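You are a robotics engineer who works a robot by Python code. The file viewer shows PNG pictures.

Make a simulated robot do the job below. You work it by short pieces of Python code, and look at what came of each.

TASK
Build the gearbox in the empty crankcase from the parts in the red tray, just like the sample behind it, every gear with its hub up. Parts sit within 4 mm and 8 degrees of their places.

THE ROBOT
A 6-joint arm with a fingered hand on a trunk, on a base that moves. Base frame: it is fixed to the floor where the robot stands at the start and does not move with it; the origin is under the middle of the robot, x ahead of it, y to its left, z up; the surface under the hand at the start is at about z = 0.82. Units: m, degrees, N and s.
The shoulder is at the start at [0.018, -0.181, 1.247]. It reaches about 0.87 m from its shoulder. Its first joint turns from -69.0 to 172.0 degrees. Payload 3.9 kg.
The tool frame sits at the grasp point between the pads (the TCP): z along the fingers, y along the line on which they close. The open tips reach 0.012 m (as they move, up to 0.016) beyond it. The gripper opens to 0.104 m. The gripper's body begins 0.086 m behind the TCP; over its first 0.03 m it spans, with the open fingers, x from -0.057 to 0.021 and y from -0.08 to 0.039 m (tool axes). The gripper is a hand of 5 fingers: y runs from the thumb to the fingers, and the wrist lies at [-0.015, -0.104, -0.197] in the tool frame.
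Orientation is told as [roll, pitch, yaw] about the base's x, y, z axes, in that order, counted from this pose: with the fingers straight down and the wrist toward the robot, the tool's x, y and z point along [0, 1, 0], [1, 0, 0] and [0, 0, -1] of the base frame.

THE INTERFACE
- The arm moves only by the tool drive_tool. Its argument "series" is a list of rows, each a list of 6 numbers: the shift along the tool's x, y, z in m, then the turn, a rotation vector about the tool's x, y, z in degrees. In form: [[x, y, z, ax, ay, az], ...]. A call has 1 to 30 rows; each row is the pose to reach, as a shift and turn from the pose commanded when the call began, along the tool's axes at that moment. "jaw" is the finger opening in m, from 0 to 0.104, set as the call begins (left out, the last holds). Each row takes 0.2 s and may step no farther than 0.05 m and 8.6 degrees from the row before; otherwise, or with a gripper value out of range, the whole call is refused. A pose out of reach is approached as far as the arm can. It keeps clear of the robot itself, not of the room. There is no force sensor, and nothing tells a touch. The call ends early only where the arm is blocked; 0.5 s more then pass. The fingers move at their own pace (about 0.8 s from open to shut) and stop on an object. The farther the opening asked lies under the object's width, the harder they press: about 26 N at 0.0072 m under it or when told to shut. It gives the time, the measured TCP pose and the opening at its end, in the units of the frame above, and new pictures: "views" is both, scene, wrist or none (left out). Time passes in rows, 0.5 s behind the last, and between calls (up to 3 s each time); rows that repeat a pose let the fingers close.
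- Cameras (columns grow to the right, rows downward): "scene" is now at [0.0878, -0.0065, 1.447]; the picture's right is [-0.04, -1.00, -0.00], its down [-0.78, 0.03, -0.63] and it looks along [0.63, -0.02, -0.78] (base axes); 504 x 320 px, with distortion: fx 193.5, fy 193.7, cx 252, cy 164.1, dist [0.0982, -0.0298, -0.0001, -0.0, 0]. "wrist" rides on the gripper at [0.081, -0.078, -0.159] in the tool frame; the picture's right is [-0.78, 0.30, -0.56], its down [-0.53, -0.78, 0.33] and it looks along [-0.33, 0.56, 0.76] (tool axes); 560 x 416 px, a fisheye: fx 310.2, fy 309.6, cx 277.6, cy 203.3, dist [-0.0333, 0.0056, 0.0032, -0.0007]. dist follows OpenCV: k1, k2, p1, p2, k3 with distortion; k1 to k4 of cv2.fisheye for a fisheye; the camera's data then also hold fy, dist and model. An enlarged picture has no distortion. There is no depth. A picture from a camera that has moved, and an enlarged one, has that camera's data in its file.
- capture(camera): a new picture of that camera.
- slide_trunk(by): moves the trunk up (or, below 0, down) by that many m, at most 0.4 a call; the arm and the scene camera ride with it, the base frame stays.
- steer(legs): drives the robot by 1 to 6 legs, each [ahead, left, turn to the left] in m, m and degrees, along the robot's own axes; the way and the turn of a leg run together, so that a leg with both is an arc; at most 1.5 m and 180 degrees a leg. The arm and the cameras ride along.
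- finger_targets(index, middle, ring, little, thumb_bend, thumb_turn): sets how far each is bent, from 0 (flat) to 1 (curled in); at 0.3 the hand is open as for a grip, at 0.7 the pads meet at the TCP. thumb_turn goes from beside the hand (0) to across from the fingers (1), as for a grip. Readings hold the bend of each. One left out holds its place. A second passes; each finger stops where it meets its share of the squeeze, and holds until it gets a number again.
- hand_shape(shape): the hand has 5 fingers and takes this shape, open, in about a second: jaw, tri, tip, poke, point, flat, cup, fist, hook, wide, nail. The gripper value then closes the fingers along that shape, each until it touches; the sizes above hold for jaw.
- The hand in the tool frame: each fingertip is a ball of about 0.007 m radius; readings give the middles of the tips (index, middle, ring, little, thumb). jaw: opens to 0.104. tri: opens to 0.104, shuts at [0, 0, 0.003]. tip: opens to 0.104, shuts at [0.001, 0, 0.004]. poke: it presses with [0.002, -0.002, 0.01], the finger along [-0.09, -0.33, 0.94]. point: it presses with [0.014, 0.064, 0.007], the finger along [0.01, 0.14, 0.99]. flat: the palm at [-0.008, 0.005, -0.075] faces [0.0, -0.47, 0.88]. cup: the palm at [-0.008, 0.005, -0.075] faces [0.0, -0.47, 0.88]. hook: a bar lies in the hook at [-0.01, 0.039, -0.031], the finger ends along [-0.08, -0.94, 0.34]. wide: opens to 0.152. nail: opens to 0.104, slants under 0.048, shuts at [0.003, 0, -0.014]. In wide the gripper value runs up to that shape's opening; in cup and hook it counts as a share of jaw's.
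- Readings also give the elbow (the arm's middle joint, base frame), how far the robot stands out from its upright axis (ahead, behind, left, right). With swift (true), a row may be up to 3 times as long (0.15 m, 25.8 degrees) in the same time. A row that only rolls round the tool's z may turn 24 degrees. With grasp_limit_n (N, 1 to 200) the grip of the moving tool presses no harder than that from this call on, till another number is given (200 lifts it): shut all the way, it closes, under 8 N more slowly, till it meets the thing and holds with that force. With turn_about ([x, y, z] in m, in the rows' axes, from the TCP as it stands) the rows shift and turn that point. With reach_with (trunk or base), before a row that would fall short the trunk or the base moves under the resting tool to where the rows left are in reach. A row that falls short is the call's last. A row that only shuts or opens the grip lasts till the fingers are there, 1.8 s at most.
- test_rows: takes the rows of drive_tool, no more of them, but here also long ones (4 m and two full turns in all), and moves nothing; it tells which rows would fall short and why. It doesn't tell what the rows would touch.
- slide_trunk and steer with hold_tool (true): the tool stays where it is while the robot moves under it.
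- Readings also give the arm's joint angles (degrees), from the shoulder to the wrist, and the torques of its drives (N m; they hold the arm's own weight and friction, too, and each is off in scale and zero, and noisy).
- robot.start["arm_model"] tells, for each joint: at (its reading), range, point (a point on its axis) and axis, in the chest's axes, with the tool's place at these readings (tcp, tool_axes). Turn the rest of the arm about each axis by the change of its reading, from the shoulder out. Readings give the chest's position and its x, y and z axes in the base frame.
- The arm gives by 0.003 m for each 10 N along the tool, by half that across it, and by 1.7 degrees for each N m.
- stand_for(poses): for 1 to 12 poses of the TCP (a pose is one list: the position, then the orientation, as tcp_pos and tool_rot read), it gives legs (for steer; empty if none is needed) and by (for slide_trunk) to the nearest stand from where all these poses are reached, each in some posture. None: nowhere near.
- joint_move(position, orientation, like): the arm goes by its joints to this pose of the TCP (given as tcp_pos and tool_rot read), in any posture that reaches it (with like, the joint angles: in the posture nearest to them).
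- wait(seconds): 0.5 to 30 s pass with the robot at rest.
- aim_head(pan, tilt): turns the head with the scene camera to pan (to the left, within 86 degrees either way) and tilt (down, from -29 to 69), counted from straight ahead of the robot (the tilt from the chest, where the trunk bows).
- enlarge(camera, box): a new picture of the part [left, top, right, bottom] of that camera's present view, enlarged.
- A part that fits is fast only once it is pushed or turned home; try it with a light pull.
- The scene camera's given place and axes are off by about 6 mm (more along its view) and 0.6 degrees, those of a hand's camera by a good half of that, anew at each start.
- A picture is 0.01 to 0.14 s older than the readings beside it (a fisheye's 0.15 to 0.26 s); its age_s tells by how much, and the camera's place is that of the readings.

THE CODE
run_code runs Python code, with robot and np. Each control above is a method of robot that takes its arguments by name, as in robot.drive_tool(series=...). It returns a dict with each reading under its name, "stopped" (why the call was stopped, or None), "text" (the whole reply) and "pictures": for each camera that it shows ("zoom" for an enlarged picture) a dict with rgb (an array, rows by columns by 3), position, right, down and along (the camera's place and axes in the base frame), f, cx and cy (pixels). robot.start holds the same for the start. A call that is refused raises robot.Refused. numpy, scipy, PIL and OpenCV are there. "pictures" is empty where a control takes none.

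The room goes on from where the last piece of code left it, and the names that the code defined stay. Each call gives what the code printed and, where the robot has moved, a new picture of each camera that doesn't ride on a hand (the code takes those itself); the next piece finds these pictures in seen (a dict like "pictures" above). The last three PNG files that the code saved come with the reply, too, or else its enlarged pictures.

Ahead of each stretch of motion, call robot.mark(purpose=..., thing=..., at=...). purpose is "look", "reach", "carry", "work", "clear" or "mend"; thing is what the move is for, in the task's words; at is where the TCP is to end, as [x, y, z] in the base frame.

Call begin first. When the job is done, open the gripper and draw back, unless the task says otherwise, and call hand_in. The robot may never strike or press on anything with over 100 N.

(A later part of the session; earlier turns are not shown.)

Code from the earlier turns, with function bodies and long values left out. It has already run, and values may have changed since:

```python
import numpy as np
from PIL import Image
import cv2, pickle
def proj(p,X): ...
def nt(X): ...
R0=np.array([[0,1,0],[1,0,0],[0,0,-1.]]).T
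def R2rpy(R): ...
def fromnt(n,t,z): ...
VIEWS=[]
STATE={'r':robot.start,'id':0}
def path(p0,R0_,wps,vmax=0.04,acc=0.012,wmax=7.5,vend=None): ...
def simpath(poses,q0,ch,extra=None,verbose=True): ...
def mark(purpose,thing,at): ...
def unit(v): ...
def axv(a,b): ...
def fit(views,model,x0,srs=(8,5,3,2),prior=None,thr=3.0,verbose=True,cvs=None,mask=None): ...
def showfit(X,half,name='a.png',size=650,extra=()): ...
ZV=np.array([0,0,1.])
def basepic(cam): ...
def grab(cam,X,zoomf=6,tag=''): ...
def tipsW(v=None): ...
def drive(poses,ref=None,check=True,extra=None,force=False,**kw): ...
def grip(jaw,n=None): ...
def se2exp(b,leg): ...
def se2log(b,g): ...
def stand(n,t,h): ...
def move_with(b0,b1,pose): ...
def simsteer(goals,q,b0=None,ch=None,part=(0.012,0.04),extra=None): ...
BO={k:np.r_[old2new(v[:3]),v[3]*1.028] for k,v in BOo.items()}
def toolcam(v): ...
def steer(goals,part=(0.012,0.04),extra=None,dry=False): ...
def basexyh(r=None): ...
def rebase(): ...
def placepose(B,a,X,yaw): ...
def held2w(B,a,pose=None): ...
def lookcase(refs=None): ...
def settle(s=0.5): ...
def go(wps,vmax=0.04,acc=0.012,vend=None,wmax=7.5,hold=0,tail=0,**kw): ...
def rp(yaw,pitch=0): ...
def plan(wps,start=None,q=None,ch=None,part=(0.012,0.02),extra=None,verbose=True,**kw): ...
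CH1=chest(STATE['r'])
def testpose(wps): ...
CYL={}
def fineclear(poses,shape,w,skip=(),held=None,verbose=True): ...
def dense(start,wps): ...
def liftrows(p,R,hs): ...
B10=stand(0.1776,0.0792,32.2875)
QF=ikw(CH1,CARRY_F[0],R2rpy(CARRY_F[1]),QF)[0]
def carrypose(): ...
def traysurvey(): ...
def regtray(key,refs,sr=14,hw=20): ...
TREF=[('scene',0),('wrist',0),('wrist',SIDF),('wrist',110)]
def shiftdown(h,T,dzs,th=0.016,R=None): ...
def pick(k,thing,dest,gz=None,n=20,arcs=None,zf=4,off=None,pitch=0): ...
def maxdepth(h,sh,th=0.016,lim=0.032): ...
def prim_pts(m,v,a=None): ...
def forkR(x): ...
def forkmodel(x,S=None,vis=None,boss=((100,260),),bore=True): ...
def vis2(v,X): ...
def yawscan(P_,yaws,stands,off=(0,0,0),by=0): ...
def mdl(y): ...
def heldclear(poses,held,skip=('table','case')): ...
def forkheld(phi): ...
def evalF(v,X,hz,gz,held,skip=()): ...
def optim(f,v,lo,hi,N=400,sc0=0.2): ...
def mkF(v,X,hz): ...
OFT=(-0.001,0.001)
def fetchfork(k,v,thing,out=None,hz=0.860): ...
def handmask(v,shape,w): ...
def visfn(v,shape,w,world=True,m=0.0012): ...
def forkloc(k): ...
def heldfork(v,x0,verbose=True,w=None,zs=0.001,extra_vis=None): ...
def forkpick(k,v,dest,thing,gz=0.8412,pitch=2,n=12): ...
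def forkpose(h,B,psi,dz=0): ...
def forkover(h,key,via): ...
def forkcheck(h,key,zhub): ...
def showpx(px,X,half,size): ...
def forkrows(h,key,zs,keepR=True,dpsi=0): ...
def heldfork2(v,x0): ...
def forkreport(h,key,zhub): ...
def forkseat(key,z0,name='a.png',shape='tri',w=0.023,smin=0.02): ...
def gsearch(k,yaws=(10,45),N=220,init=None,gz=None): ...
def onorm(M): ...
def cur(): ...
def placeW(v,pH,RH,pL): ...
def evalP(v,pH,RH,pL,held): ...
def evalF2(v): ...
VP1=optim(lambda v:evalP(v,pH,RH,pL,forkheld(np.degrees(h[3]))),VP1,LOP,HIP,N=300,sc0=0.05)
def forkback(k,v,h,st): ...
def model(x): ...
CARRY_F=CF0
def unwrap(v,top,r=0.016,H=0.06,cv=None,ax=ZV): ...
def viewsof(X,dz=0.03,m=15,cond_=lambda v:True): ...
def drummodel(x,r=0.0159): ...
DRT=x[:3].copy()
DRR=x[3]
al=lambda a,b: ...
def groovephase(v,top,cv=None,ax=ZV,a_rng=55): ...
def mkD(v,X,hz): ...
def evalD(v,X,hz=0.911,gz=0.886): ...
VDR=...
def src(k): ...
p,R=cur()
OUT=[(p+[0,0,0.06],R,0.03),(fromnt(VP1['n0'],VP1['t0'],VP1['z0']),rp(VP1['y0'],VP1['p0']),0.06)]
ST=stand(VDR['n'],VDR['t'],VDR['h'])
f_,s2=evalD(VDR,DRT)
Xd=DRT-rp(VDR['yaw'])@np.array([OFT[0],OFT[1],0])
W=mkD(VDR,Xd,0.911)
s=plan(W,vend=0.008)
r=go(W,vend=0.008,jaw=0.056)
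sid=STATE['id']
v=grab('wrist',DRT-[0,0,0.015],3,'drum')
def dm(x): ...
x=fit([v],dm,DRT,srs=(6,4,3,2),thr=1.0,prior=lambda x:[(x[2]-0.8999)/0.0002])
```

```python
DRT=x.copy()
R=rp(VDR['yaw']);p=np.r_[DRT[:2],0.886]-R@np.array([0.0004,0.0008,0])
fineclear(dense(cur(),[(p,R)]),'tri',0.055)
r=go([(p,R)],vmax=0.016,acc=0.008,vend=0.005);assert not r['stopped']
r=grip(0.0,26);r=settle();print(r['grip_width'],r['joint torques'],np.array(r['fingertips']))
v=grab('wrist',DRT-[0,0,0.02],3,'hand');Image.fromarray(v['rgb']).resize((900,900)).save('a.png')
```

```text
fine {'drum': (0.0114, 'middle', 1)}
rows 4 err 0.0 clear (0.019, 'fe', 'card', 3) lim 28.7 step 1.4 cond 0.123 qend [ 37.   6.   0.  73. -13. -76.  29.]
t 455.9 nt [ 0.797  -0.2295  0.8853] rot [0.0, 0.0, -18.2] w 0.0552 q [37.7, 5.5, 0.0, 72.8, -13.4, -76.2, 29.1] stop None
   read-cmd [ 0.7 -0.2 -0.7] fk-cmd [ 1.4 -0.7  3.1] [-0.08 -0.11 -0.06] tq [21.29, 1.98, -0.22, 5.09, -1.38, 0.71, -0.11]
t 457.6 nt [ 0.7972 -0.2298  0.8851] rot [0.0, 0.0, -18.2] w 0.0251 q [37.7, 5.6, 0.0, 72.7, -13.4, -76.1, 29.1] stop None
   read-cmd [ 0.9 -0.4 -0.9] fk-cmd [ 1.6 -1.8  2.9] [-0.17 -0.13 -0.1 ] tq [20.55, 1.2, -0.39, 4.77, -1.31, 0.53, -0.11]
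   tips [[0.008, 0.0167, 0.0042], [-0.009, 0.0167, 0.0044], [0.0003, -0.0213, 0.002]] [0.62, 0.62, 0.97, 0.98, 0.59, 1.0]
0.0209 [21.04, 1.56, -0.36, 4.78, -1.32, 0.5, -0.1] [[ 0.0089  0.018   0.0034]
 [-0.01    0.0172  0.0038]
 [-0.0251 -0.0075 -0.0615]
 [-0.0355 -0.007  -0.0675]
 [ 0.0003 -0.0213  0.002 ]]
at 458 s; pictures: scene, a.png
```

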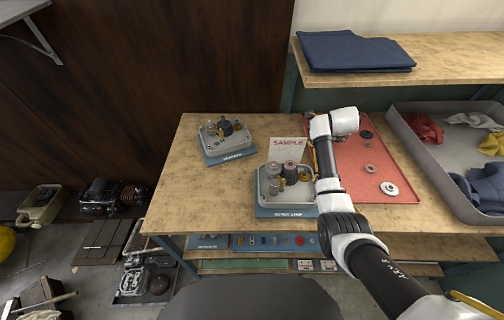

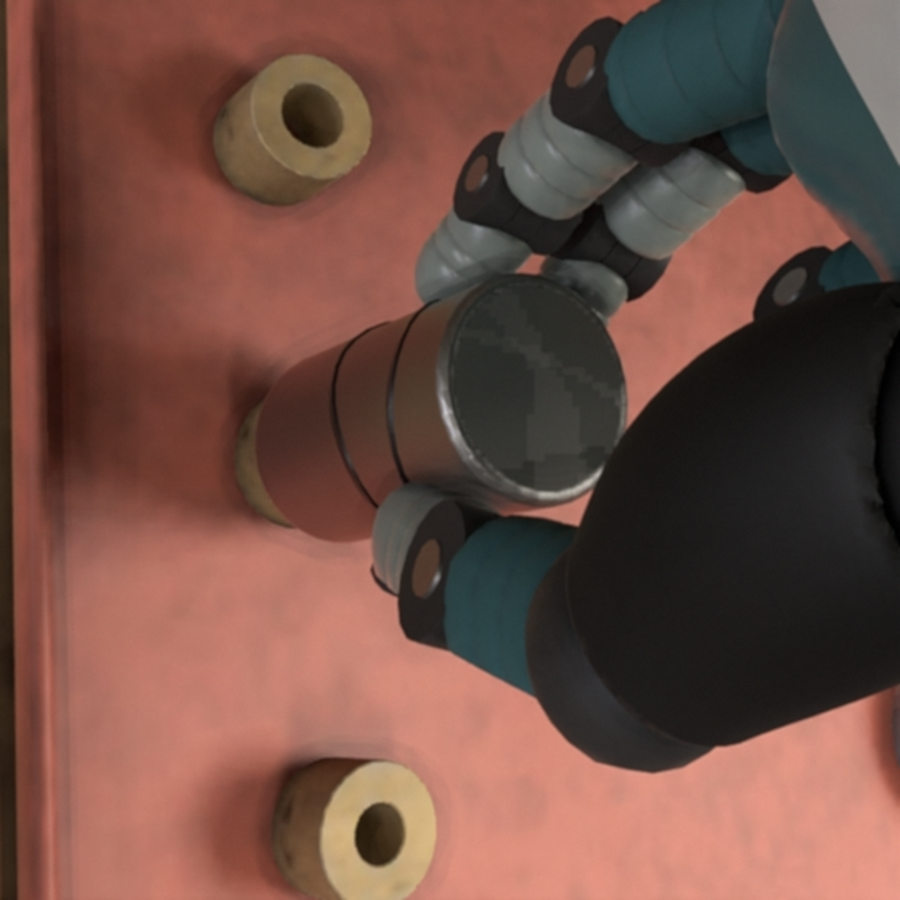

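```python
bM=BO['bM'][:3]
mark('carry','shift drum',bM+[0,0,0.046])
p,R=cur()
r=drive(liftrows(p,R,(0.003,0.009,0.017,0.025)));r=settle();print(r['grip_width'],r['joint torques'],np.array(r['fingertips'])[[0,1,4]])
v=grab('wrist',held2w([0,0,-0.015],ZV)[0],3,'hand');Image.fromarray(v['rgb']).resize((900,900)).save('b.png')
def helddrum(x):
    c=x[:3];ax=axv(x[3],x[4])
    return [('c',c-ax*0.0006,DRR-0.0003,ax,[(110,250)],0),('s',c-ax*0.028,c-ax*0.058,DRR,(-1,1),0),('c',c-ax*0.0595,DRR-0.0003,ax,[(-70,70)],0)]
tc=toolcam(v);h=fit([v],helddrum,[0,0,0.0139,0,0],srs=(8,5,3,2),thr=1.0,cvs=[tc]);print((h[:3]*1000).round(2),np.degrees(h[3:]).round(2));showfit(h[:3]-[0,0,0.025],0.05,'a.png',900)
```

```text
rows 4 err 0.0 clear (0.019, 'cam', 'bracket', 3) lim 28.7 step 1.2 cond 0.124 qend [ 39.   6.   0.  75. -13. -79.  28.]
t 459.3 nt [ 0.7966 -0.2308  0.9115] rot [0.0, -0.1, -18.2] w 0.0208 q [39.2, 5.6, 0.0, 75.4, -13.2, -80.0, 28.0] stop None
   read-cmd [ 0.5 -1.5  0.5] fk-cmd [ 1.7 -0.5  4.5] [-0.14 -0.26 -0.07] tq [23.55, 1.29, -0.38, 4.93, -1.49, 0.76, -0.09]
0.021 [22.93, 1.24, -0.33, 5.16, -1.54, 0.78, -0.07] [[ 0.0081  0.0172  0.0042]
 [-0.01    0.0172  0.0038]
 [-0.0007 -0.0212  0.0031]]
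   fit [(0, 0, 27, 0.06, 0.63), (1, 0, 26, 0.0, 0.73), (2, 0, 29, -0.07, 1.0)] sd [0.34 0.37 0.48 3.8  4.3 ]
[ 0.72 -0.29 13.29] [-0.16  0.16]
at 460 s; pictures: scene, b.png, a.png
```

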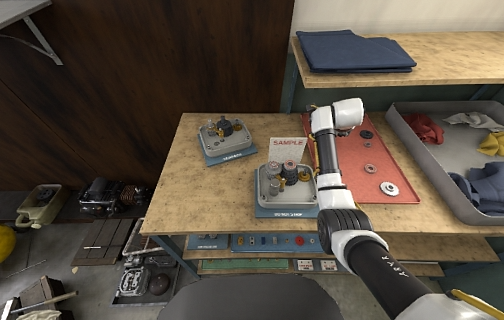

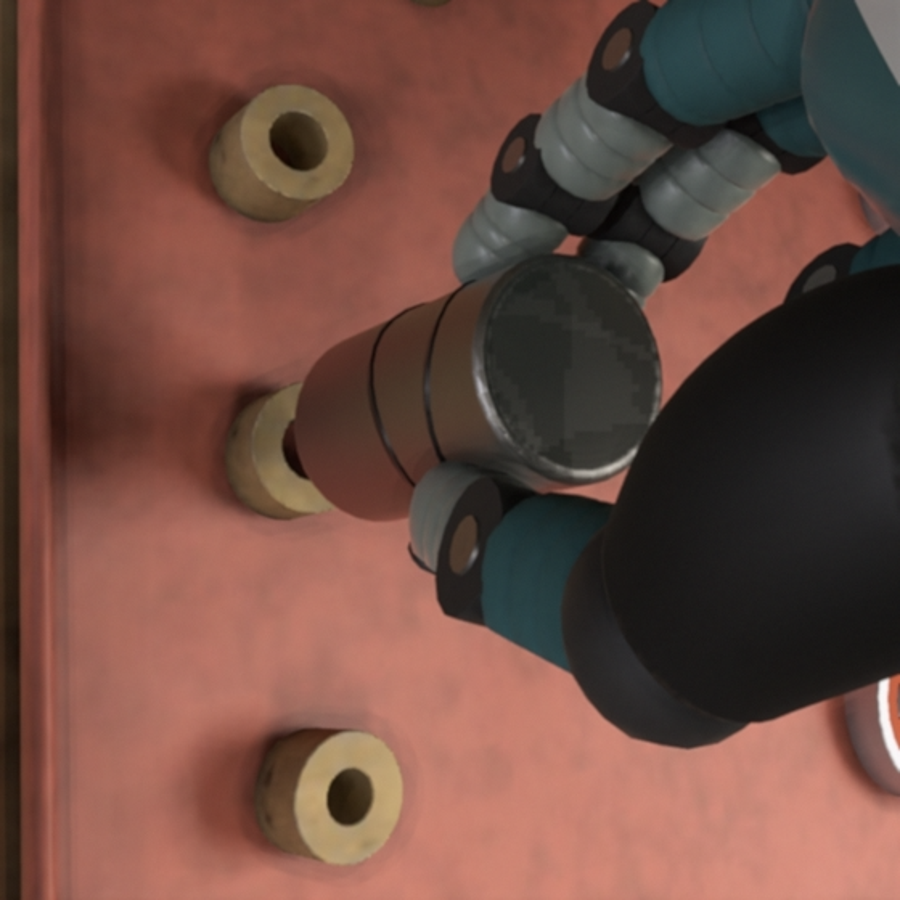

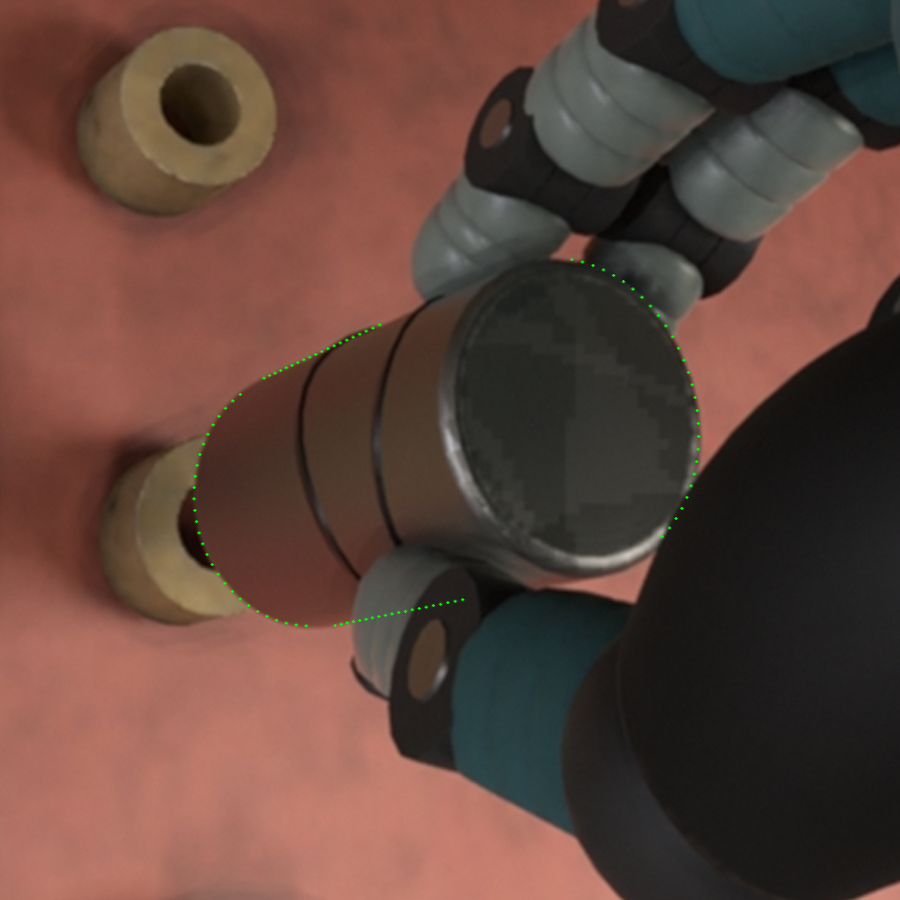

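```python
CYL.pop('drum',None)
hD=h.copy()
def drumpose(h,X,dz,yaw):
    ax=axv(*h[3:5]);return placepose(h[:3]-ax*0.076,ax,np.array(X)+[0,0,dz],yaw)
YD=94
pH,RH=drumpose(hD,bM,0.036,YD);pL,RL=drumpose(hD,bM,0.020,YD)
print(nt(pH),nt(pL),R2rpy(RH))
HD2=[[0,0,0.047,0.017],[0,0,0.063,0.007]]
lo=dict(n=0.15,t=0.0,h=20,n0=0.70,t0=0.05,z0=0.99,y0=50,p0=-10);hi=dict(n=0.185,t=0.12,h=55,n0=0.82,t0=0.25,z0=1.06,y0=94,p0=15)
VPD=optim(lambda v:evalP(v,pH,RH,pL,HD2),dict(VP1,t0=0.17,n0=0.77,z0=1.02),lo,hi,N=220)
STP=stand(VPD['n'],VPD['t'],VPD['h']);c0=move_with(B10,STP,CARRY_F)
pd=dense(c0,placeW(VPD,pH,RH,pL));fineclear(pd,'tri',0.025,held=HD2);print(heldclear(pd,HD2))
for dz in (0.0,-0.008,-0.012,-0.016):
    print(dz);fineclear([drumpose(hD,bM,dz,YD)],'tri',0.025);fineclear([drumpose(hD,bM,dz,YD)],'tri',0.044)
W=mkD(VDR,DRT,0.911)[:-1][::-1]+[carrypose()];pd=dense(cur(),W);fineclear(pd,'tri',0.025,held=HD2);print(heldclear(pd,HD2));print(testpose(W));s=plan(W,acc=0.008,vmax=0.035)
b0=basexyh();lg=np.array(se2log(b0,STP));print(lg,heldclear([move_with(B10,se2exp(b0,lg*a),CARRY_F) for a in np.linspace(0,1,30)],HD2))
```

```text
[0.8258 0.2149 0.965 ] [0.8258 0.2149 0.949 ] [ 0.1586  0.16   94.0002]
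{'n': 0.175, 't': 0.049, 'h': 36.663, 'n0': 0.82, 't0': 0.137, 'z0': 1.016, 'y0': 75.182, 'p0': 3.529} 
  score 1.07 [1.1  1.51 1.49 3.65 2.3  1.37] (0.033, 'elbow', 'stack', 3) held (0.046, 'card', 0) q [ 58.  -1.   0.  55.  30. -90. -51.] fine None rows 9 step 10.9
   fine {'pF2': (0.0016, 'held', 83), 'pF1': (0.0016, 'held', 83), 'cR': (0.0059, 'held', 75)}
(0.042, 'card', 0)
0.0
   fine {'pF2': (0.0053, 'thumb', 0), 'cR': (0.0101, 'thumb', 0)}
   fine {'pF2': (0.0085, 'thumb', 0), 'cR': (0.0134, 'thumb', 0)}
-0.008
   fine {'pF2': (0.0048, 'thumb', 0), 'pF1': (0.0094, 'thumb', 0), 'cR': (0.0101, 'thumb', 0)}
   fine {'pF2': (0.0081, 'thumb', 0), 'pF1': (0.0119, 'thumb', 0), 'cR': (0.0134, 'thumb', 0)}
-0.012
   fine {'pF2': (0.0048, 'thumb', 0), 'pF1': (0.007, 'thumb', 0), 'cR': (0.0101, 'thumb', 0), 'cL': (0.0146, 'little', 0)}
   fine {'pF2': (0.0081, 'thumb', 0), 'pF1': (0.0099, 'thumb', 0), 'cR': (0.0134, 'thumb', 0), 'cL': (0.0146, 'little', 0)}
-0.016
   fine {'pF2': (0.0048, 'thumb', 0), 'pF1': (0.0053, 'thumb', 0), 'cR': (0.0101, 'thumb', 0), 'cL': (0.0118, 'little', 0)}
   fine {'pF2': (0.0081, 'thumb', 0), 'pF1': (0.0085, 'thumb', 0), 'cL': (0.0118, 'little', 0), 'cR': (0.0134, 'thumb', 0)}
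   fine {'st3': (0.0074, 'held', 0)}
(0.024, 'sample', 37)
('OK', [26, -6, 0, 132, -5, -108, -5])
rows 12 err 0.0 clear (0.02, 'cam', 'bracket', 0) part (0.04, 'card', 20) lim 6.8 step 7.7 cond 0.07 q [  26.   -6.    0.  132.   -5. -108.   -5.]
[ 0.007  -0.0231 23.1056] (0.006, 'card', 21)
at 460 s; pictures: scene
```

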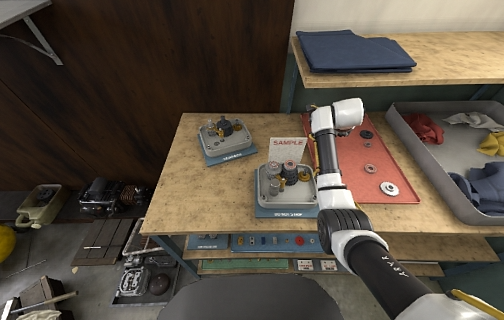

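```python
away=unit(np.r_[bM[:2]-BO['bR'][:2],0])
pH,RH=drumpose(hD,bM+away*0.003,0.036,YD);pL,RL=drumpose(hD,bM+away*0.003,0.020,YD)
def evalPD(v):
    f,s=evalP(v,pH,RH,pL,HD2)
    if f<-2: return f,s
    lg=np.array(se2log(b0,stand(v['n'],v['t'],v['h'])));h2=heldclear([move_with(B10,se2exp(b0,lg*a),CARRY_F) for a in np.linspace(0.2,1,9)],HD2)[0]
    s['hc']=(s['hc'],h2);return f+min(0,h2/0.021-1),s
lo['n']=0.145
VPD=optim(evalPD,dict(VPD,n=0.159,t=0.06,h=42),lo,hi,N=260)
STP=stand(VPD['n'],VPD['t'],VPD['h']);c0=move_with(B10,STP,CARRY_F)
pd=dense(c0,placeW(VPD,pH,RH,pL));fineclear(pd,'tri',0.025,held=HD2);print(heldclear(pd,HD2))
lg=np.array(se2log(b0,STP));print(lg,heldclear([move_with(B10,se2exp(b0,lg*a),CARRY_F) for a in np.linspace(0,1,30)],HD2))
s=simpath(path(*c0,placeW(VPD,pH,RH,pL)+[drumpose(hD,bM,-0.016,YD)]),QF,move_with(B10,STP,CH1))
```

```text
{'n': 0.155, 't': 0.05, 'h': 37.159, 'n0': 0.797, 't0': 0.163, 'z0': 0.993, 'y0': 80.713, 'p0': -5.839} 
  score 1.06 [1.77 1.23 1.02 3.32 2.6  1.21] (0.053, 'fore', 'stack', 3) held ((0.052, 'stack', 0), 0.021) q [ 63.   1.   0.  46.  31. -86. -54.] fine None rows 9 step 13.0
   fine {'pF2': (0.0046, 'held', 85), 'pF1': (0.0046, 'held', 85), 'cR': (0.0092, 'held', 77)}
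(0.049, 'stack', 0)
[-0.0128 -0.017  23.601 ] (0.021, 'card', 20)
rows 12 err 0.0 clear (0.052, 'fore', 'stack', 4) lim 6.7 step 13.5 cond 0.044 qend [ 63.   1.   0.  40.  31. -80. -57.]
at 460 s; pictures: none, as the robot has not moved
```

```python
W=mkD(VDR,DRT,0.911)[:-1][::-1]+[carrypose()]
r=go(W,acc=0.008,vmax=0.035);assert not r['stopped'] and r['grip_width']>0.018
r=steer([STP],part=(0.063,0.008));assert not r['stopped'];r=settle();print(r['grip_width'])
lookcase()
v=grab('wrist',held2w([0,0,-0.015],ZV)[0],3,'hand')
tc=toolcam(v);h=fit([v],helddrum,hD,srs=(6,4,3,2),thr=1.0,cvs=[tc]);print((h[:3]*1000).round(2),np.degrees(h[3:]).round(2));showfit(h[:3]-[0,0,0.025],0.05,'a.png',800)
v2=grab('wrist',bM,4,'hole');Image.fromarray(v2['rgb']).resize((900,900)).save('b.png')
```

```text
rows 12 err 0.0 clear (0.02, 'cam', 'bracket', 0) lim 6.8 step 7.7 cond 0.07 qend [  26.   -6.    0.  132.   -5. -108.   -5.]
t 462.6 nt [ 0.64   -0.1175  1.0413] rot [0.2, -10.0, 15.0] w 0.0204 q [26.3, -6.4, 0.0, 131.0, -5.0, -108.3, -5.0] stop None
   read-cmd [ 1.6  0.1 -0.7] fk-cmd [1.2 0.8 0.9] [ 0.08 -0.1  -0.2 ] tq [16.54, -0.53, -0.54, 2.9, -0.36, 0.99, -0.06]
legs [[-0.01, -0.019, 23.6]] clear (0.07, 'hand', 'shelf') part (0.027, 'card') nmax 0.159 tcp end [0.6678 0.0715 1.0439]
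t 464.3 nt [0.671  0.0698 1.0408] rot [0.2, -10.1, 38.6] w 0.0204 q [26.4, -6.4, 0.0, 130.9, -5.1, -108.4, -5.0] stop None
   base 0.1556 0.0492 37.2137387553168 miss [ 1.  -0.6  0.1] read-cmd [ 0.9  0.7 -1.2] fk-cmd [ 1.   1.1 -0.6] [  0.     -10.      38.9256]
0.0204
('wrist', 314) ('scene', 0) 340 [ 0.0252 -1.3551]
('wrist', 314) ('wrist', 8) 323 [ 0.0703 -1.3408]
('wrist', 314) [-0.5   0.46  1.42] [-0.108  0.091  0.347] med 0.065
   rebase [ 0.55 -0.24 -1.51] [ 0.17  0.03 -0.33]
   fit [(0, 0, 26, 0.02, 0.58), (1, 0, 26, 0.03, 0.77), (2, 0, 29, -0.23, 0.52)] sd [0.43 0.39 0.55 5.15 4.48]
[ 0.9  -1.52 12.86] [ 0.1  -0.34]
at 465 s; pictures: scene, a.png, b.png
```

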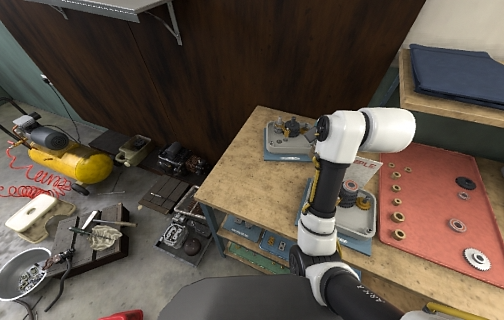

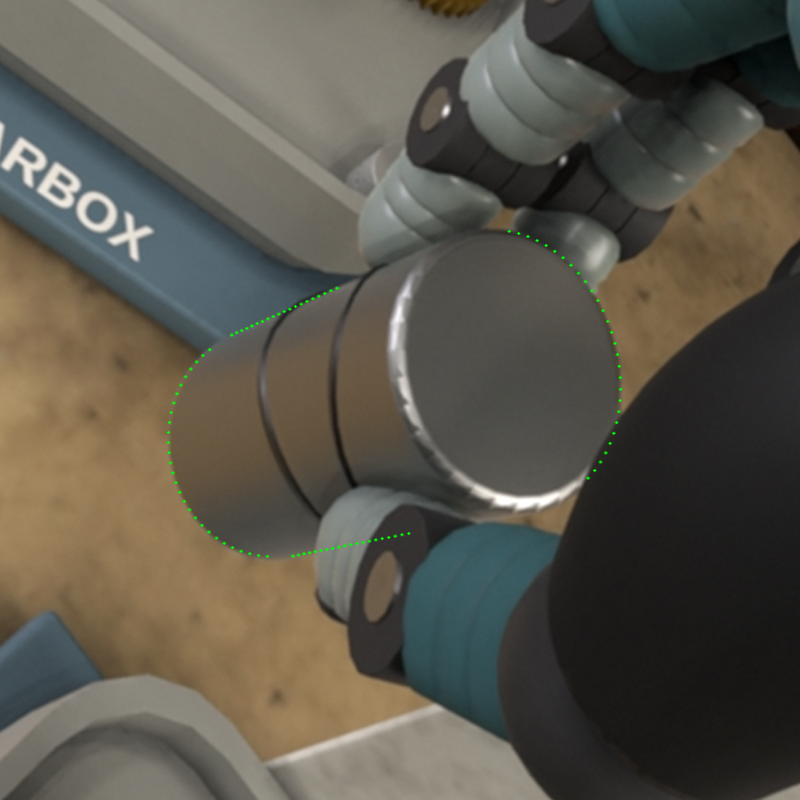

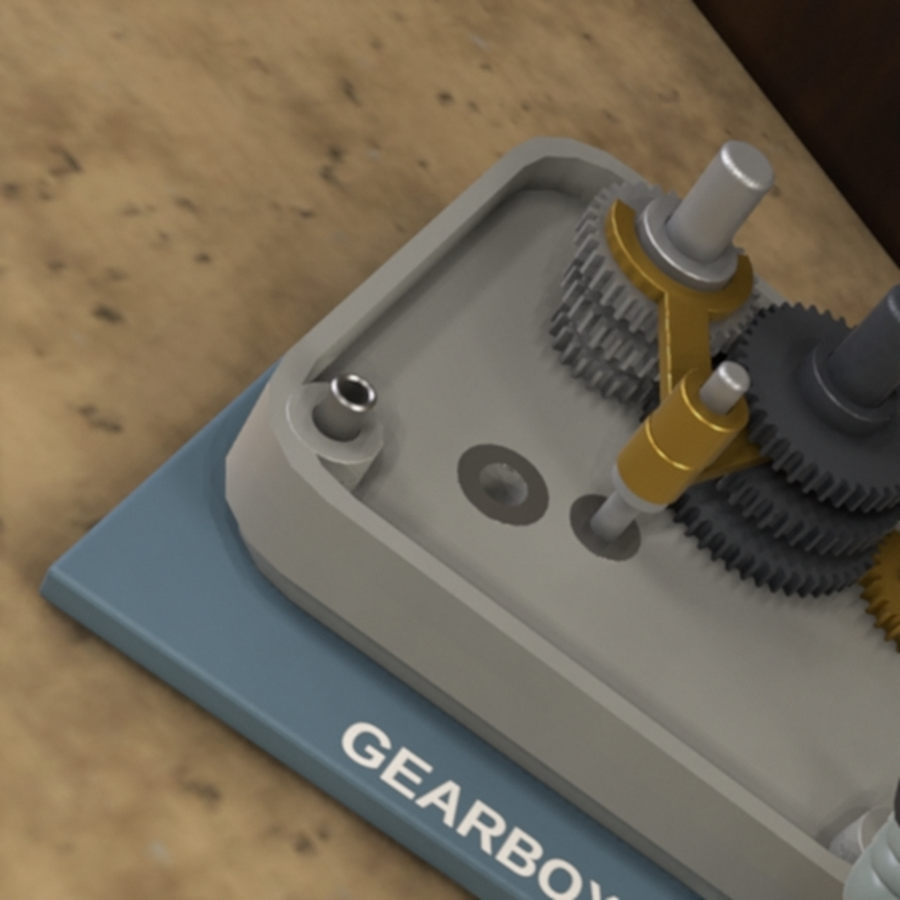

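```python
hD=h.copy()
pH,RH=drumpose(hD,bM+away*0.003,0.036,YD);pL,RL=drumpose(hD,bM+away*0.003,0.020,YD)
W=placeW(VPD,pH,RH,pL);pd=dense(cur(),W);fineclear(pd,'tri',0.025,held=[[hD[1],hD[0],0.047,0.016],[hD[1],hD[0],0.063,0.007]]);print(heldclear(pd,HD2),testpose(W))
r=go(W,acc=0.008,vmax=0.035,vend=0.005);assert not r['stopped'];r=settle();print(r['grip_width'])
lookcase()
v=grab('wrist',held2w([0,0,-0.025],ZV)[0],3,'hand')
tc=toolcam(v);h=fit([v],helddrum,hD,srs=(6,4,3,2),thr=1.0,cvs=[tc]);print((h[:3]*1000).round(2),np.degrees(h[3:]).round(2))
ax=axv(*h[3:5]);Bw,aw=held2w(h[:3]-ax*0.076,ax);print('pin end - bore',((Bw-bM)*1000).round(2),np.degrees(aw[:2]).round(2))
p_,R_=cur();Ru=R_@R0.T;Tt=Ru.T@(bM-p_);zt=Ru.T@ZV
showfit(h[:3]-[0,0,0.04],0.06,'a.png',1000,extra=[('c',Tt,0.006,zt,None,0),('c',Tt,0.012,zt,None,0),('c',h[:3]-ax*0.076,0.006,ax,None,0)])
```

```text
fine {'pF2': (0.0056, 'held', 86), 'pF1': (0.0056, 'held', 86), 'cR': (0.0101, 'held', 78)}
(0.048, 'stack', 0) ('OK', [62, 0, 0, 48, 31, -87, -53])
rows 14 err 0.0 clear (0.051, 'fore', 'stack', 5) lim 7.1 step 12.0 cond 0.061 qend [ 62.   0.   0.  48.  31. -87. -53.]
t 468.9 nt [0.8233 0.2186 0.9501] rot [-0.3, 0.1, 94.0] w 0.0204 q [61.6, -0.1, 0.0, 49.7, 29.8, -87.2, -52.4] stop None
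   read-cmd [0.4 1.6 0.7] fk-cmd [-0.2  4.6  0.4] [-0.3  -0.21 -0.02] tq [27.33, -0.53, -0.44, 5.22, -0.21, 0.5, -0.07]
0.0205
('wrist', 316) ('scene', 0) 189 [-1.0389  0.8711]
('wrist', 316) ('wrist', 8) 190 [-1.0309  0.886 ]
('wrist', 316) [-0.18 -1.91  0.58] [-0.116 -0.082 -0.024] med 0.056
   rebase [-1.08  1.27 -0.11] [-0.14  0.01 -0.02]
   fit [(0, 0, 26, 0.01, 0.73), (1, 0, 23, 0.01, 0.7), (2, 0, 29, -0.06, 0.9)] sd [0.44 0.47 0.61 5.12 5.61]
[ 2.69 -3.21 10.49] [ 1.64 -1.42]
pin end - bore [-3.23  2.65 17.57] [0.98 1.75]
at 469 s; pictures: scene, a.png
```

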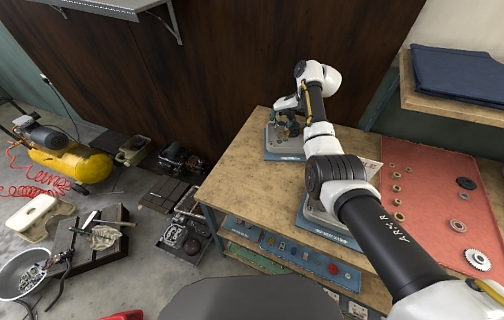

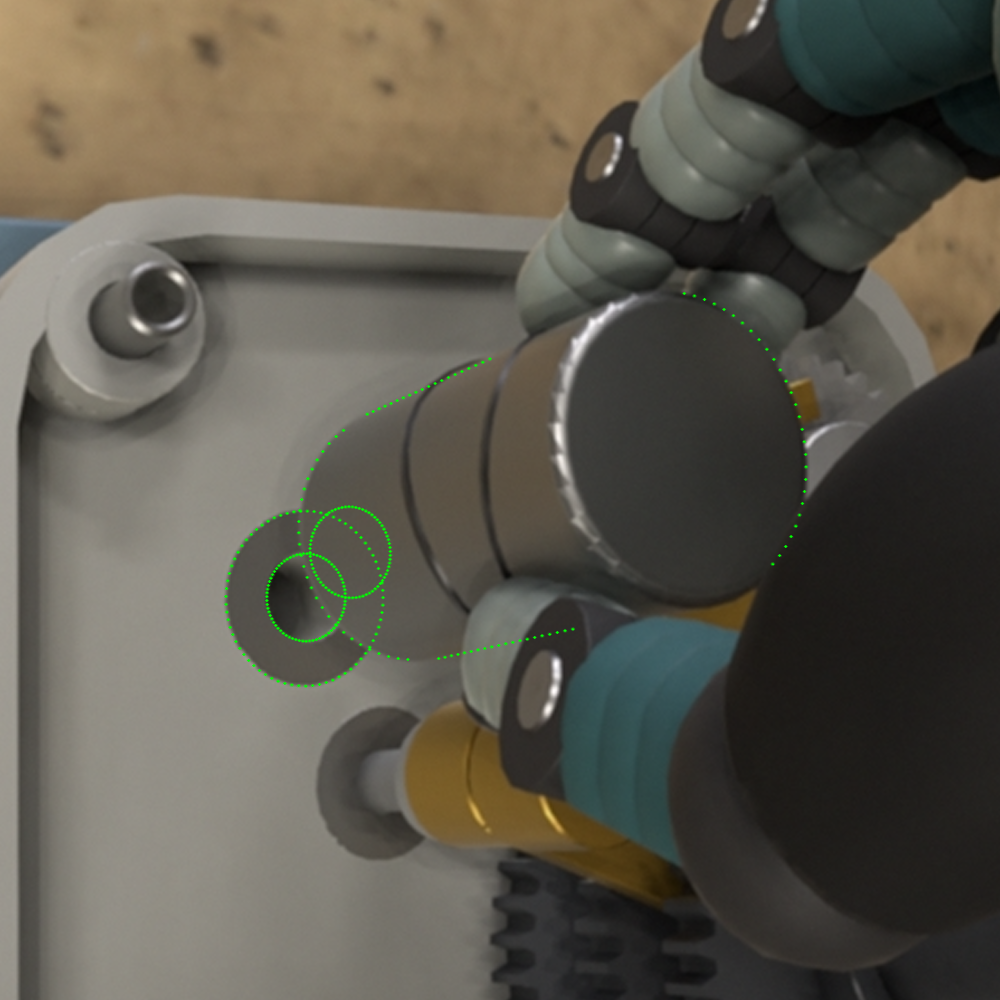

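```python
ft=np.array(STATE['r']['fingertips']);print(ft[[0,1,4]])
vh=[w for w in VIEWS if w.get('tag')=='hand'][-4:]
print([w['sid'] for w in vh])
def helddrum2(x):
    c=x[:3];ax=axv(x[3],x[4])
    return [('c',c-ax*0.0006,DRR-0.0003,ax,[(95,265)],0),('s',c-ax*0.003,c-ax*0.058,DRR,(1,),0),('s',c-ax*0.003,c-ax*0.007,DRR,(-1,),0),('s',c-ax*0.052,c-ax*0.058,DRR,(-1,),0),('c',c-ax*0.0595,DRR-0.0003,ax,[(-80,80)],0)]
ims=[]
for w in vh:
    tc=toolcam(w);u=proj(tc,np.array([0.0008,-0.001,-0.003]));sc=3.2
    Mx=np.array([[sc,0,450-sc*u[0]],[0,sc,400-sc*u[1]]]);im=cv2.warpAffine(w['rgb'],Mx,(900,800),flags=cv2.INTER_CUBIC)
    for m_ in helddrum2(np.array([0.0008,0.0,0.0135,0,0])):
        o=prim_pts(m_,tc)
        for q in (proj(tc,o[1])-u)*sc+[450,400]: cv2.circle(im,(int(q[0]*16),int(q[1]*16)),14,(0,255,0),-1,cv2.LINE_AA,4)
    ims.append(im)
Image.fromarray(np.vstack([np.hstack(ims[:2]),np.hstack(ims[2:])])).save('a.png')
```

```text
[[ 0.0074  0.0175  0.0039]
 [-0.01    0.0172  0.0038]
 [-0.0012 -0.021   0.0037]]
[309, 311, 314, 316]
at 469 s; pictures: a.png
```

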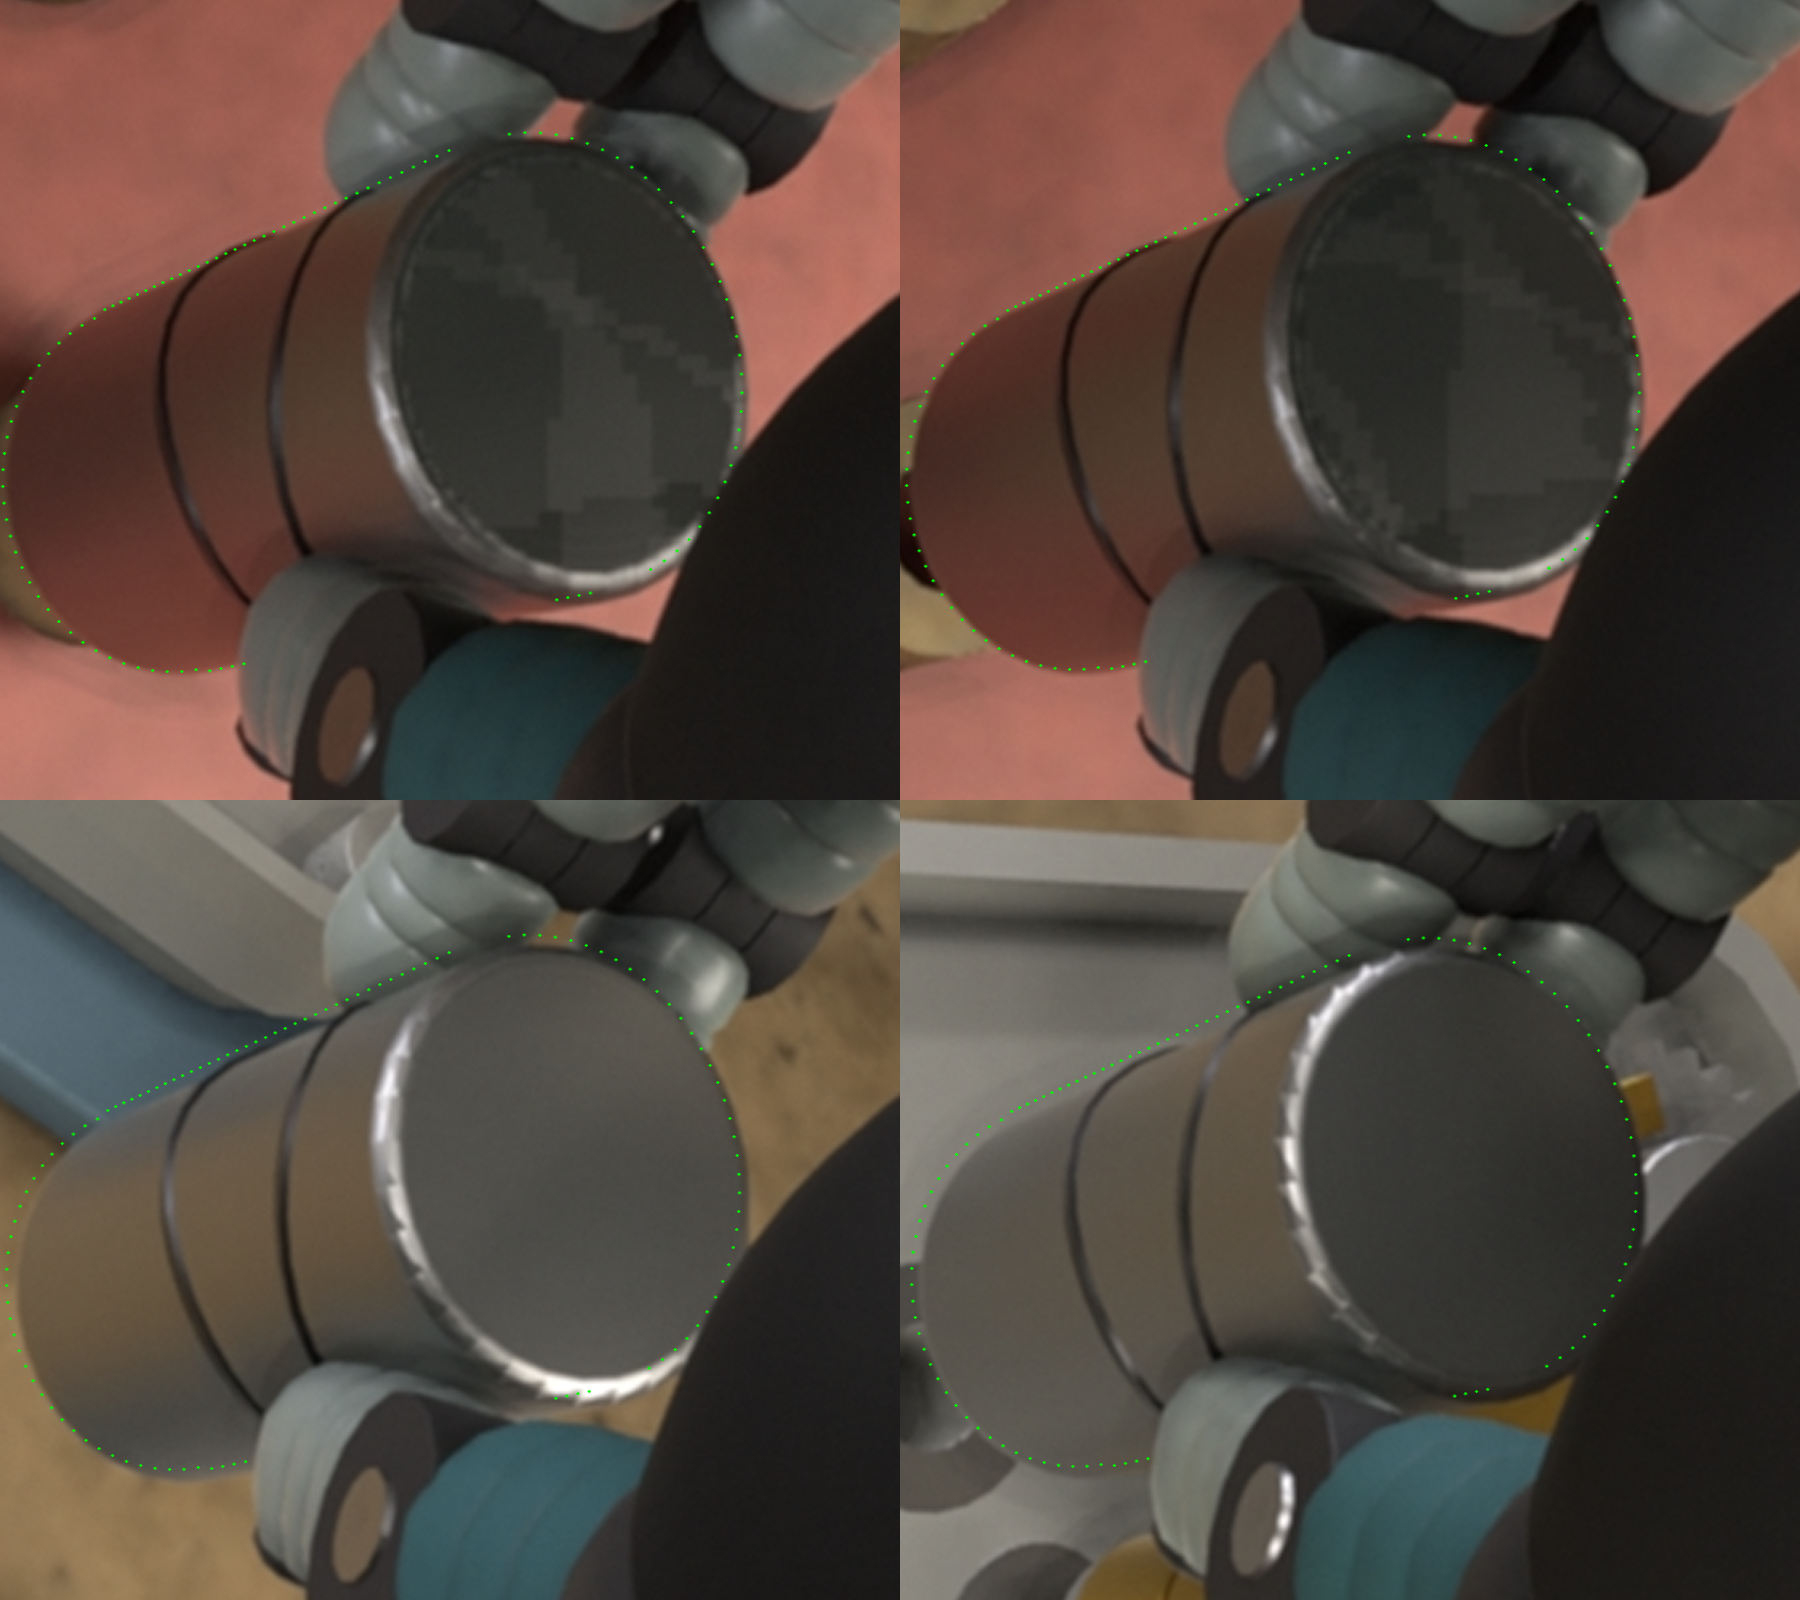

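```python
for w in vh:
    tc=toolcam(w);h=fit([w],helddrum2,[0.0005,-0.0008,0.0137,0,0],srs=(5,3,2),thr=1.0,cvs=[tc],prior=lambda x:[(x[2]-0.0137)/0.00005]);ax=axv(*h[3:5]);print(w['sid'],(h[:3]*1000).round(2),np.degrees(h[3:]).round(2),'pin',((h[:3]-ax*0.076)*1000).round(2))
hv=grab('wrist',bM,6,'hole')
xh=fit([hv],lambda x:[('c',np.r_[x[:2],bM[2]],x[2],ZV,[(-80,80)],0),('c',np.r_[x[:2],bM[2]],x[3],ZV,[(-100,100)],0)],[*bM[:2],0.006,0.012],srs=(4,3,2),thr=1.0);print((xh[:2]-bM[:2])*1000,xh[2:],BO['bM']);showfit(bM,0.02,'a.png',700)
Bw,aw=held2w(h[:3]-ax*0.076,ax);print('pin end - bore',((Bw-bM)*1000).round(2),np.degrees(aw[:2]).round(2))
```

```text
fit [(0, 0, 32, -0.01, 0.75), (1, 0, 34, -0.11, 0.62), (2, 0, 4, -0.89, 0.25), (3, 0, 4, -0.12, 1.0), (4, 0, 32, -0.17, 0.69)] sd [0.05 0.06 0.02 1.28 1.48]
309 [ 0.47 -0.46 13.7 ] [-0.45 -0.26] pin [  1.07  -0.11 -62.3 ]
   fit [(0, 0, 30, 0.05, 0.73), (1, 0, 35, 0.05, 0.69), (2, 0, 4, -0.45, 1.0), (3, 0, 3, 0.05, 1.0), (4, 0, 32, -0.13, 0.94)] sd [0.05 0.06 0.02 1.26 1.35]
311 [ 0.31 -0.31 13.7 ] [-0.44  0.  ] pin [  0.9   -0.32 -62.3 ]
   fit [(0, 0, 29, 0.09, 0.66), (1, 0, 35, 0.08, 0.83), (2, 0, 4, 1.43, 0.25), (3, 0, 4, 0.61, 1.0), (4, 0, 33, -0.29, 0.61)] sd [0.06 0.05 0.02 1.37 1.44]
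314 [ 0.29 -0.9  13.7 ] [-0.23  0.1 ] pin [  0.6   -1.04 -62.3 ]
   fit [(0, 0, 29, 0.02, 0.72), (1, 0, 31, 0.45, 0.55), (2, 0, 4, 0.29, 0.75), (3, 0, 4, 1.22, 0.25), (4, 0, 33, -0.09, 0.91)] sd [0.06 0.06 0.02 1.35 1.45]
316 [ 0.35 -0.92 13.7 ] [ 0.17 -0.05] pin [  0.12  -0.85 -62.3 ]
   fit [(0, 0, 32, 0.03, 0.94), (1, 0, 41, -0.0, 0.93)] sd [0.03 0.03 0.03 0.02]
[0.1996 0.1111] [0.0062 0.0121] [0.7692 0.3706 0.8663 0.012 ]
pin end - bore [-3.69  2.23 20.72] [-0.29  0.19]
at 469 s; pictures: a.png
```

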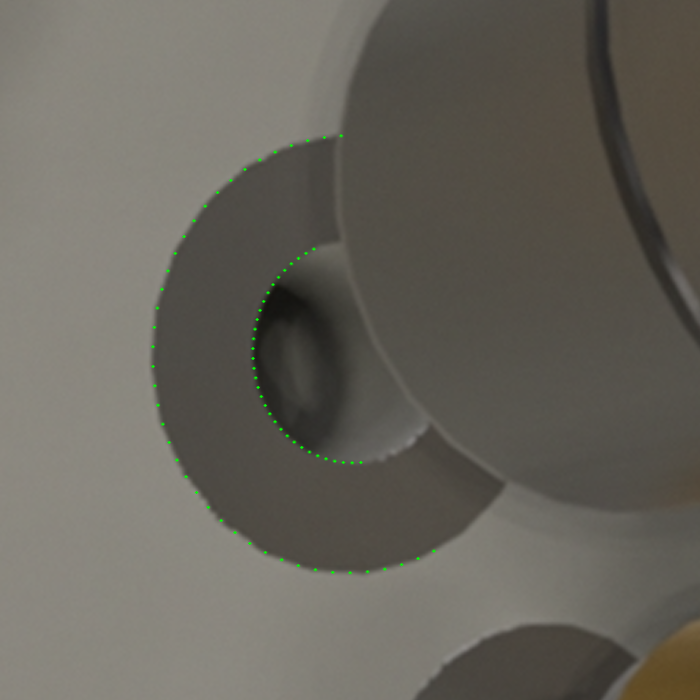

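```python
hD=np.array([0.00035,-0.00092,0.0137,0,0]);XM=np.r_[xh[:2],bM[2]]
ps=[drumpose(hD,XM+d*np.array([-0.0037,0.0022,0]),dz,YD) for d,dz in((0.6,0.016),(0.15,0.010),(0,0.0055),(0,0.003))]
r=drive(ps);r=settle();print(r['grip_width'],r['joint torques'])
lookcase()
v=grab('wrist',held2w([0,0,-0.025],ZV)[0],3,'hand');tc=toolcam(v)
h=fit([v],helddrum2,hD,srs=(4,3,2),thr=1.0,cvs=[tc],prior=lambda x:[(x[2]-0.0137)/0.00005]);ax=axv(*h[3:5]);print((h[:3]*1000).round(2),np.degrees(h[3:]).round(2),'pin',((h[:3]-ax*0.076)*1000).round(2))
Bw,aw=held2w(h[:3]-ax*0.076,ax);print('pin end - bore',((Bw-XM)*1000).round(2),np.degrees(aw[:2]).round(2))
p_,R_=cur();Ru=R_@R0.T;Tt=Ru.T@(XM-p_);zt=Ru.T@ZV
showfit(h[:3]-[0,0,0.035],0.052,'a.png',1000,extra=[('c',Tt,0.0121,zt,[(-90,90)],0)])
```

```text
rows 4 err 0.0 clear (0.087, 'hand', 'case', 3) lim 23.5 step 1.9 cond 0.055 qend [ 62.   1.   0.  45.  31. -84. -55.]
t 470.6 nt [0.8263 0.2154 0.9321] rot [0.1, -0.3, 94.0] w 0.0205 q [61.7, 0.5, 0.0, 46.3, 30.9, -84.5, -54.3] stop None
   read-cmd [0.9 0.2 0.5] fk-cmd [0.4 3.9 1.2] [ 0.25 -0.2   0.01] tq [27.33, -0.45, -0.64, 5.57, -0.17, 0.53, -0.1]
0.0205 [27.47, -0.33, -0.41, 5.49, -0.15, 0.44, -0.07]
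('wrist', 318) ('scene', 0) 176 [-1.7378  0.4474]
('wrist', 318) ('wrist', 8) 176 [-1.7261  0.4627]
('wrist', 318) [-0.56  0.34 -0.65] [0.304 0.2   0.141] med 0.067
   rebase [-0.51  0.23  0.55] [ 0.39  0.04 -0.  ]
   fit [(0, 0, 31, 0.04, 0.71), (1, 0, 31, 0.36, 0.35), (2, 0, 4, 0.43, 0.75), (3, 0, 2, 0.11, 1.0), (4, 0, 32, -0.05, 0.97)] sd [0.05 0.06 0.02 1.28 1.43]
[ 0.4  -0.89 13.7 ] [ 0.27 -0.  ] pin [  0.04  -0.89 -62.3 ]
pin end - bore [-0.57  0.34  3.55] [ 0.02 -0.12]
at 471 s; pictures: scene, a.png
```

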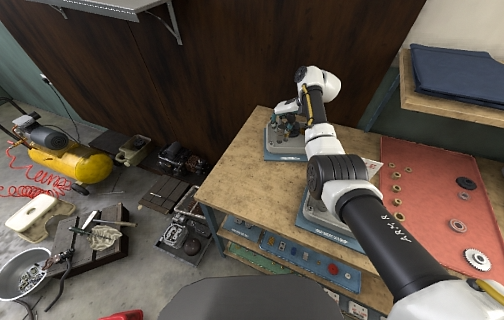

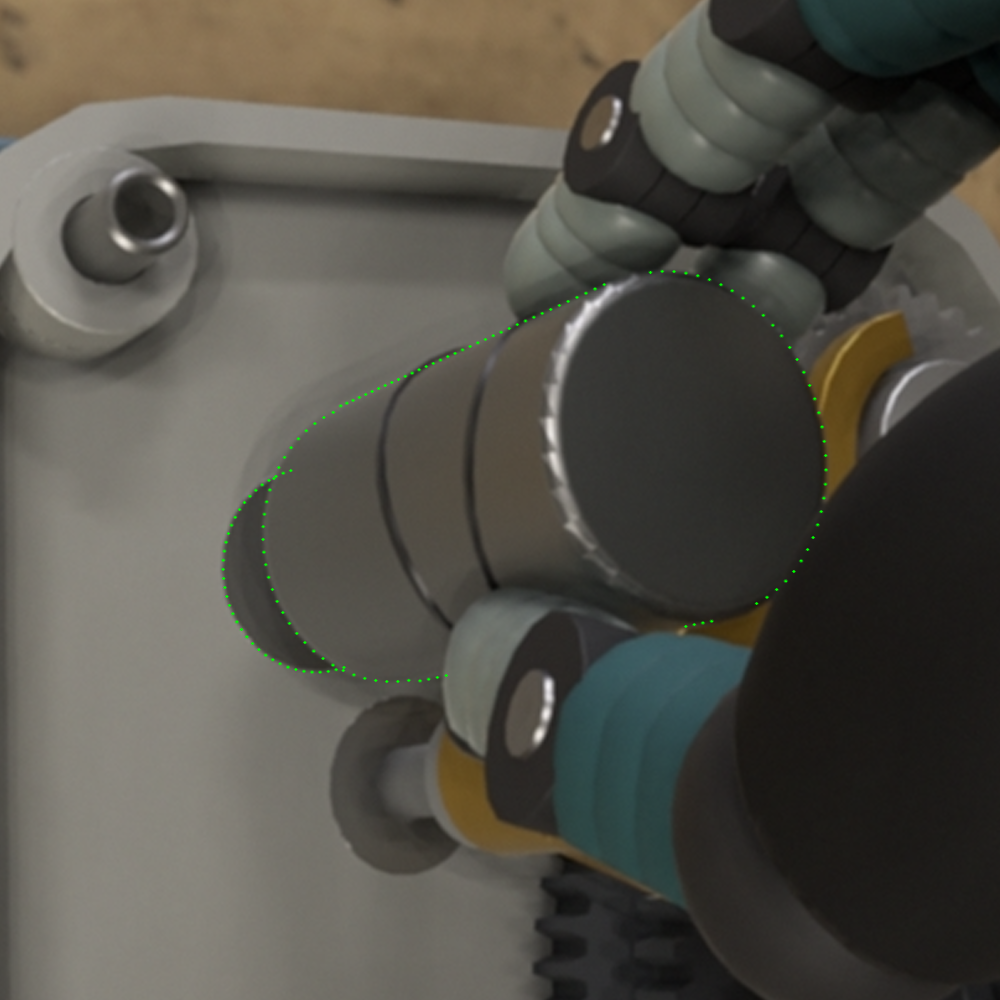

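```python
R=cur()[1];t0=STATE['r']['joint torques'][0]
r=drive(shiftdown(hD,XM,(0.002,0.0003,-0.002,-0.005),0.076,R));dt=r['joint torques'][0]-t0;print('torque change',dt)
if dt>-2.2:
    r=drive(shiftdown(hD,XM,(-0.009,-0.013,-0.0158,-0.0168),0.076,R));r=settle();print('torque change',r['joint torques'][0]-t0,r['grip_width'])
else: settle()
lookcase()
v=grab('wrist',held2w([0,0,-0.025],ZV)[0],3,'hand');tc=toolcam(v)
h=fit([v],helddrum2,hD,srs=(4,3,2),thr=1.0,cvs=[tc],prior=lambda x:[(x[2]-0.0137)/0.0003]);ax=axv(*h[3:5]);print((h[:3]*1000).round(2),np.degrees(h[3:]).round(2))
Bw,aw=held2w(h[:3]-ax*0.076,ax);print('pin end - bore',((Bw-XM)*1000).round(2),np.degrees(aw[:2]).round(2))
showfit(h[:3]-[0,0,0.03],0.052,'a.png',900)
```

```text
rows 4 err 0.0 clear (0.079, 'hand', 'case', 3) lim 23.9 step 0.6 cond 0.054 qend [ 61.   1.   0.  45.  32. -83. -55.]
t 472.3 nt [0.8268 0.2151 0.9234] rot [0.1, -0.3, 94.0] w 0.0205 q [61.6, 0.6, 0.0, 44.7, 31.1, -83.3, -55.1] stop None
   read-cmd [ 1.3  0.3 -0.2] fk-cmd [ 0.5  3.4 -0.8] [-0.27 -0.    0.02] tq [26.9, -0.16, -0.39, 5.77, -0.17, 0.43, -0.07]
torque change -0.5700000000000003
rows 4 err 0.0 clear (0.068, 'hand', 'case', 3) lim 23.9 step 0.6 cond 0.051 qend [ 61.   1.   0.  43.  32. -82. -56.]
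t 473.4 nt [0.8266 0.2153 0.9126] rot [0.1, -0.3, 94.0] w 0.0205 q [61.4, 0.7, 0.0, 43.0, 31.3, -81.6, -56.1] stop None
   read-cmd [1.1 0.5 0.8] fk-cmd [ 1.2  2.7 -0.3] [-0.21 -0.05 -0.08] tq [27.52, -0.39, -0.15, 5.54, -0.46, 0.34, -0.1]
torque change -0.029999999999997584 0.0204
('wrist', 321) ('scene', 0) 158 [-0.4585 -0.7456]
('wrist', 321) ('wrist', 8) 158 [-0.4602 -0.7333]
('wrist', 321) [ 0.69  0.23 -0.17] [0.025 0.059 0.014] med 0.063
   rebase [0.7  0.11 0.55] [ 0.06 -0.03 -0.02]
   fit [(0, 0, 34, -0.07, 0.74), (1, 0, 30, -0.14, 0.63), (2, 0, 4, 0.04, 1.0), (3, 0, 4, -0.36, 1.0), (4, 0, 28, -0.02, 0.82)] sd [0.1  0.11 0.13 1.61 1.71]
[-0.   -0.75 13.76] [-0.3  -0.68]
pin end - bore [ -0.34   0.14 -16.18] [ 0.71 -0.7 ]
at 474 s; pictures: scene, a.png
```

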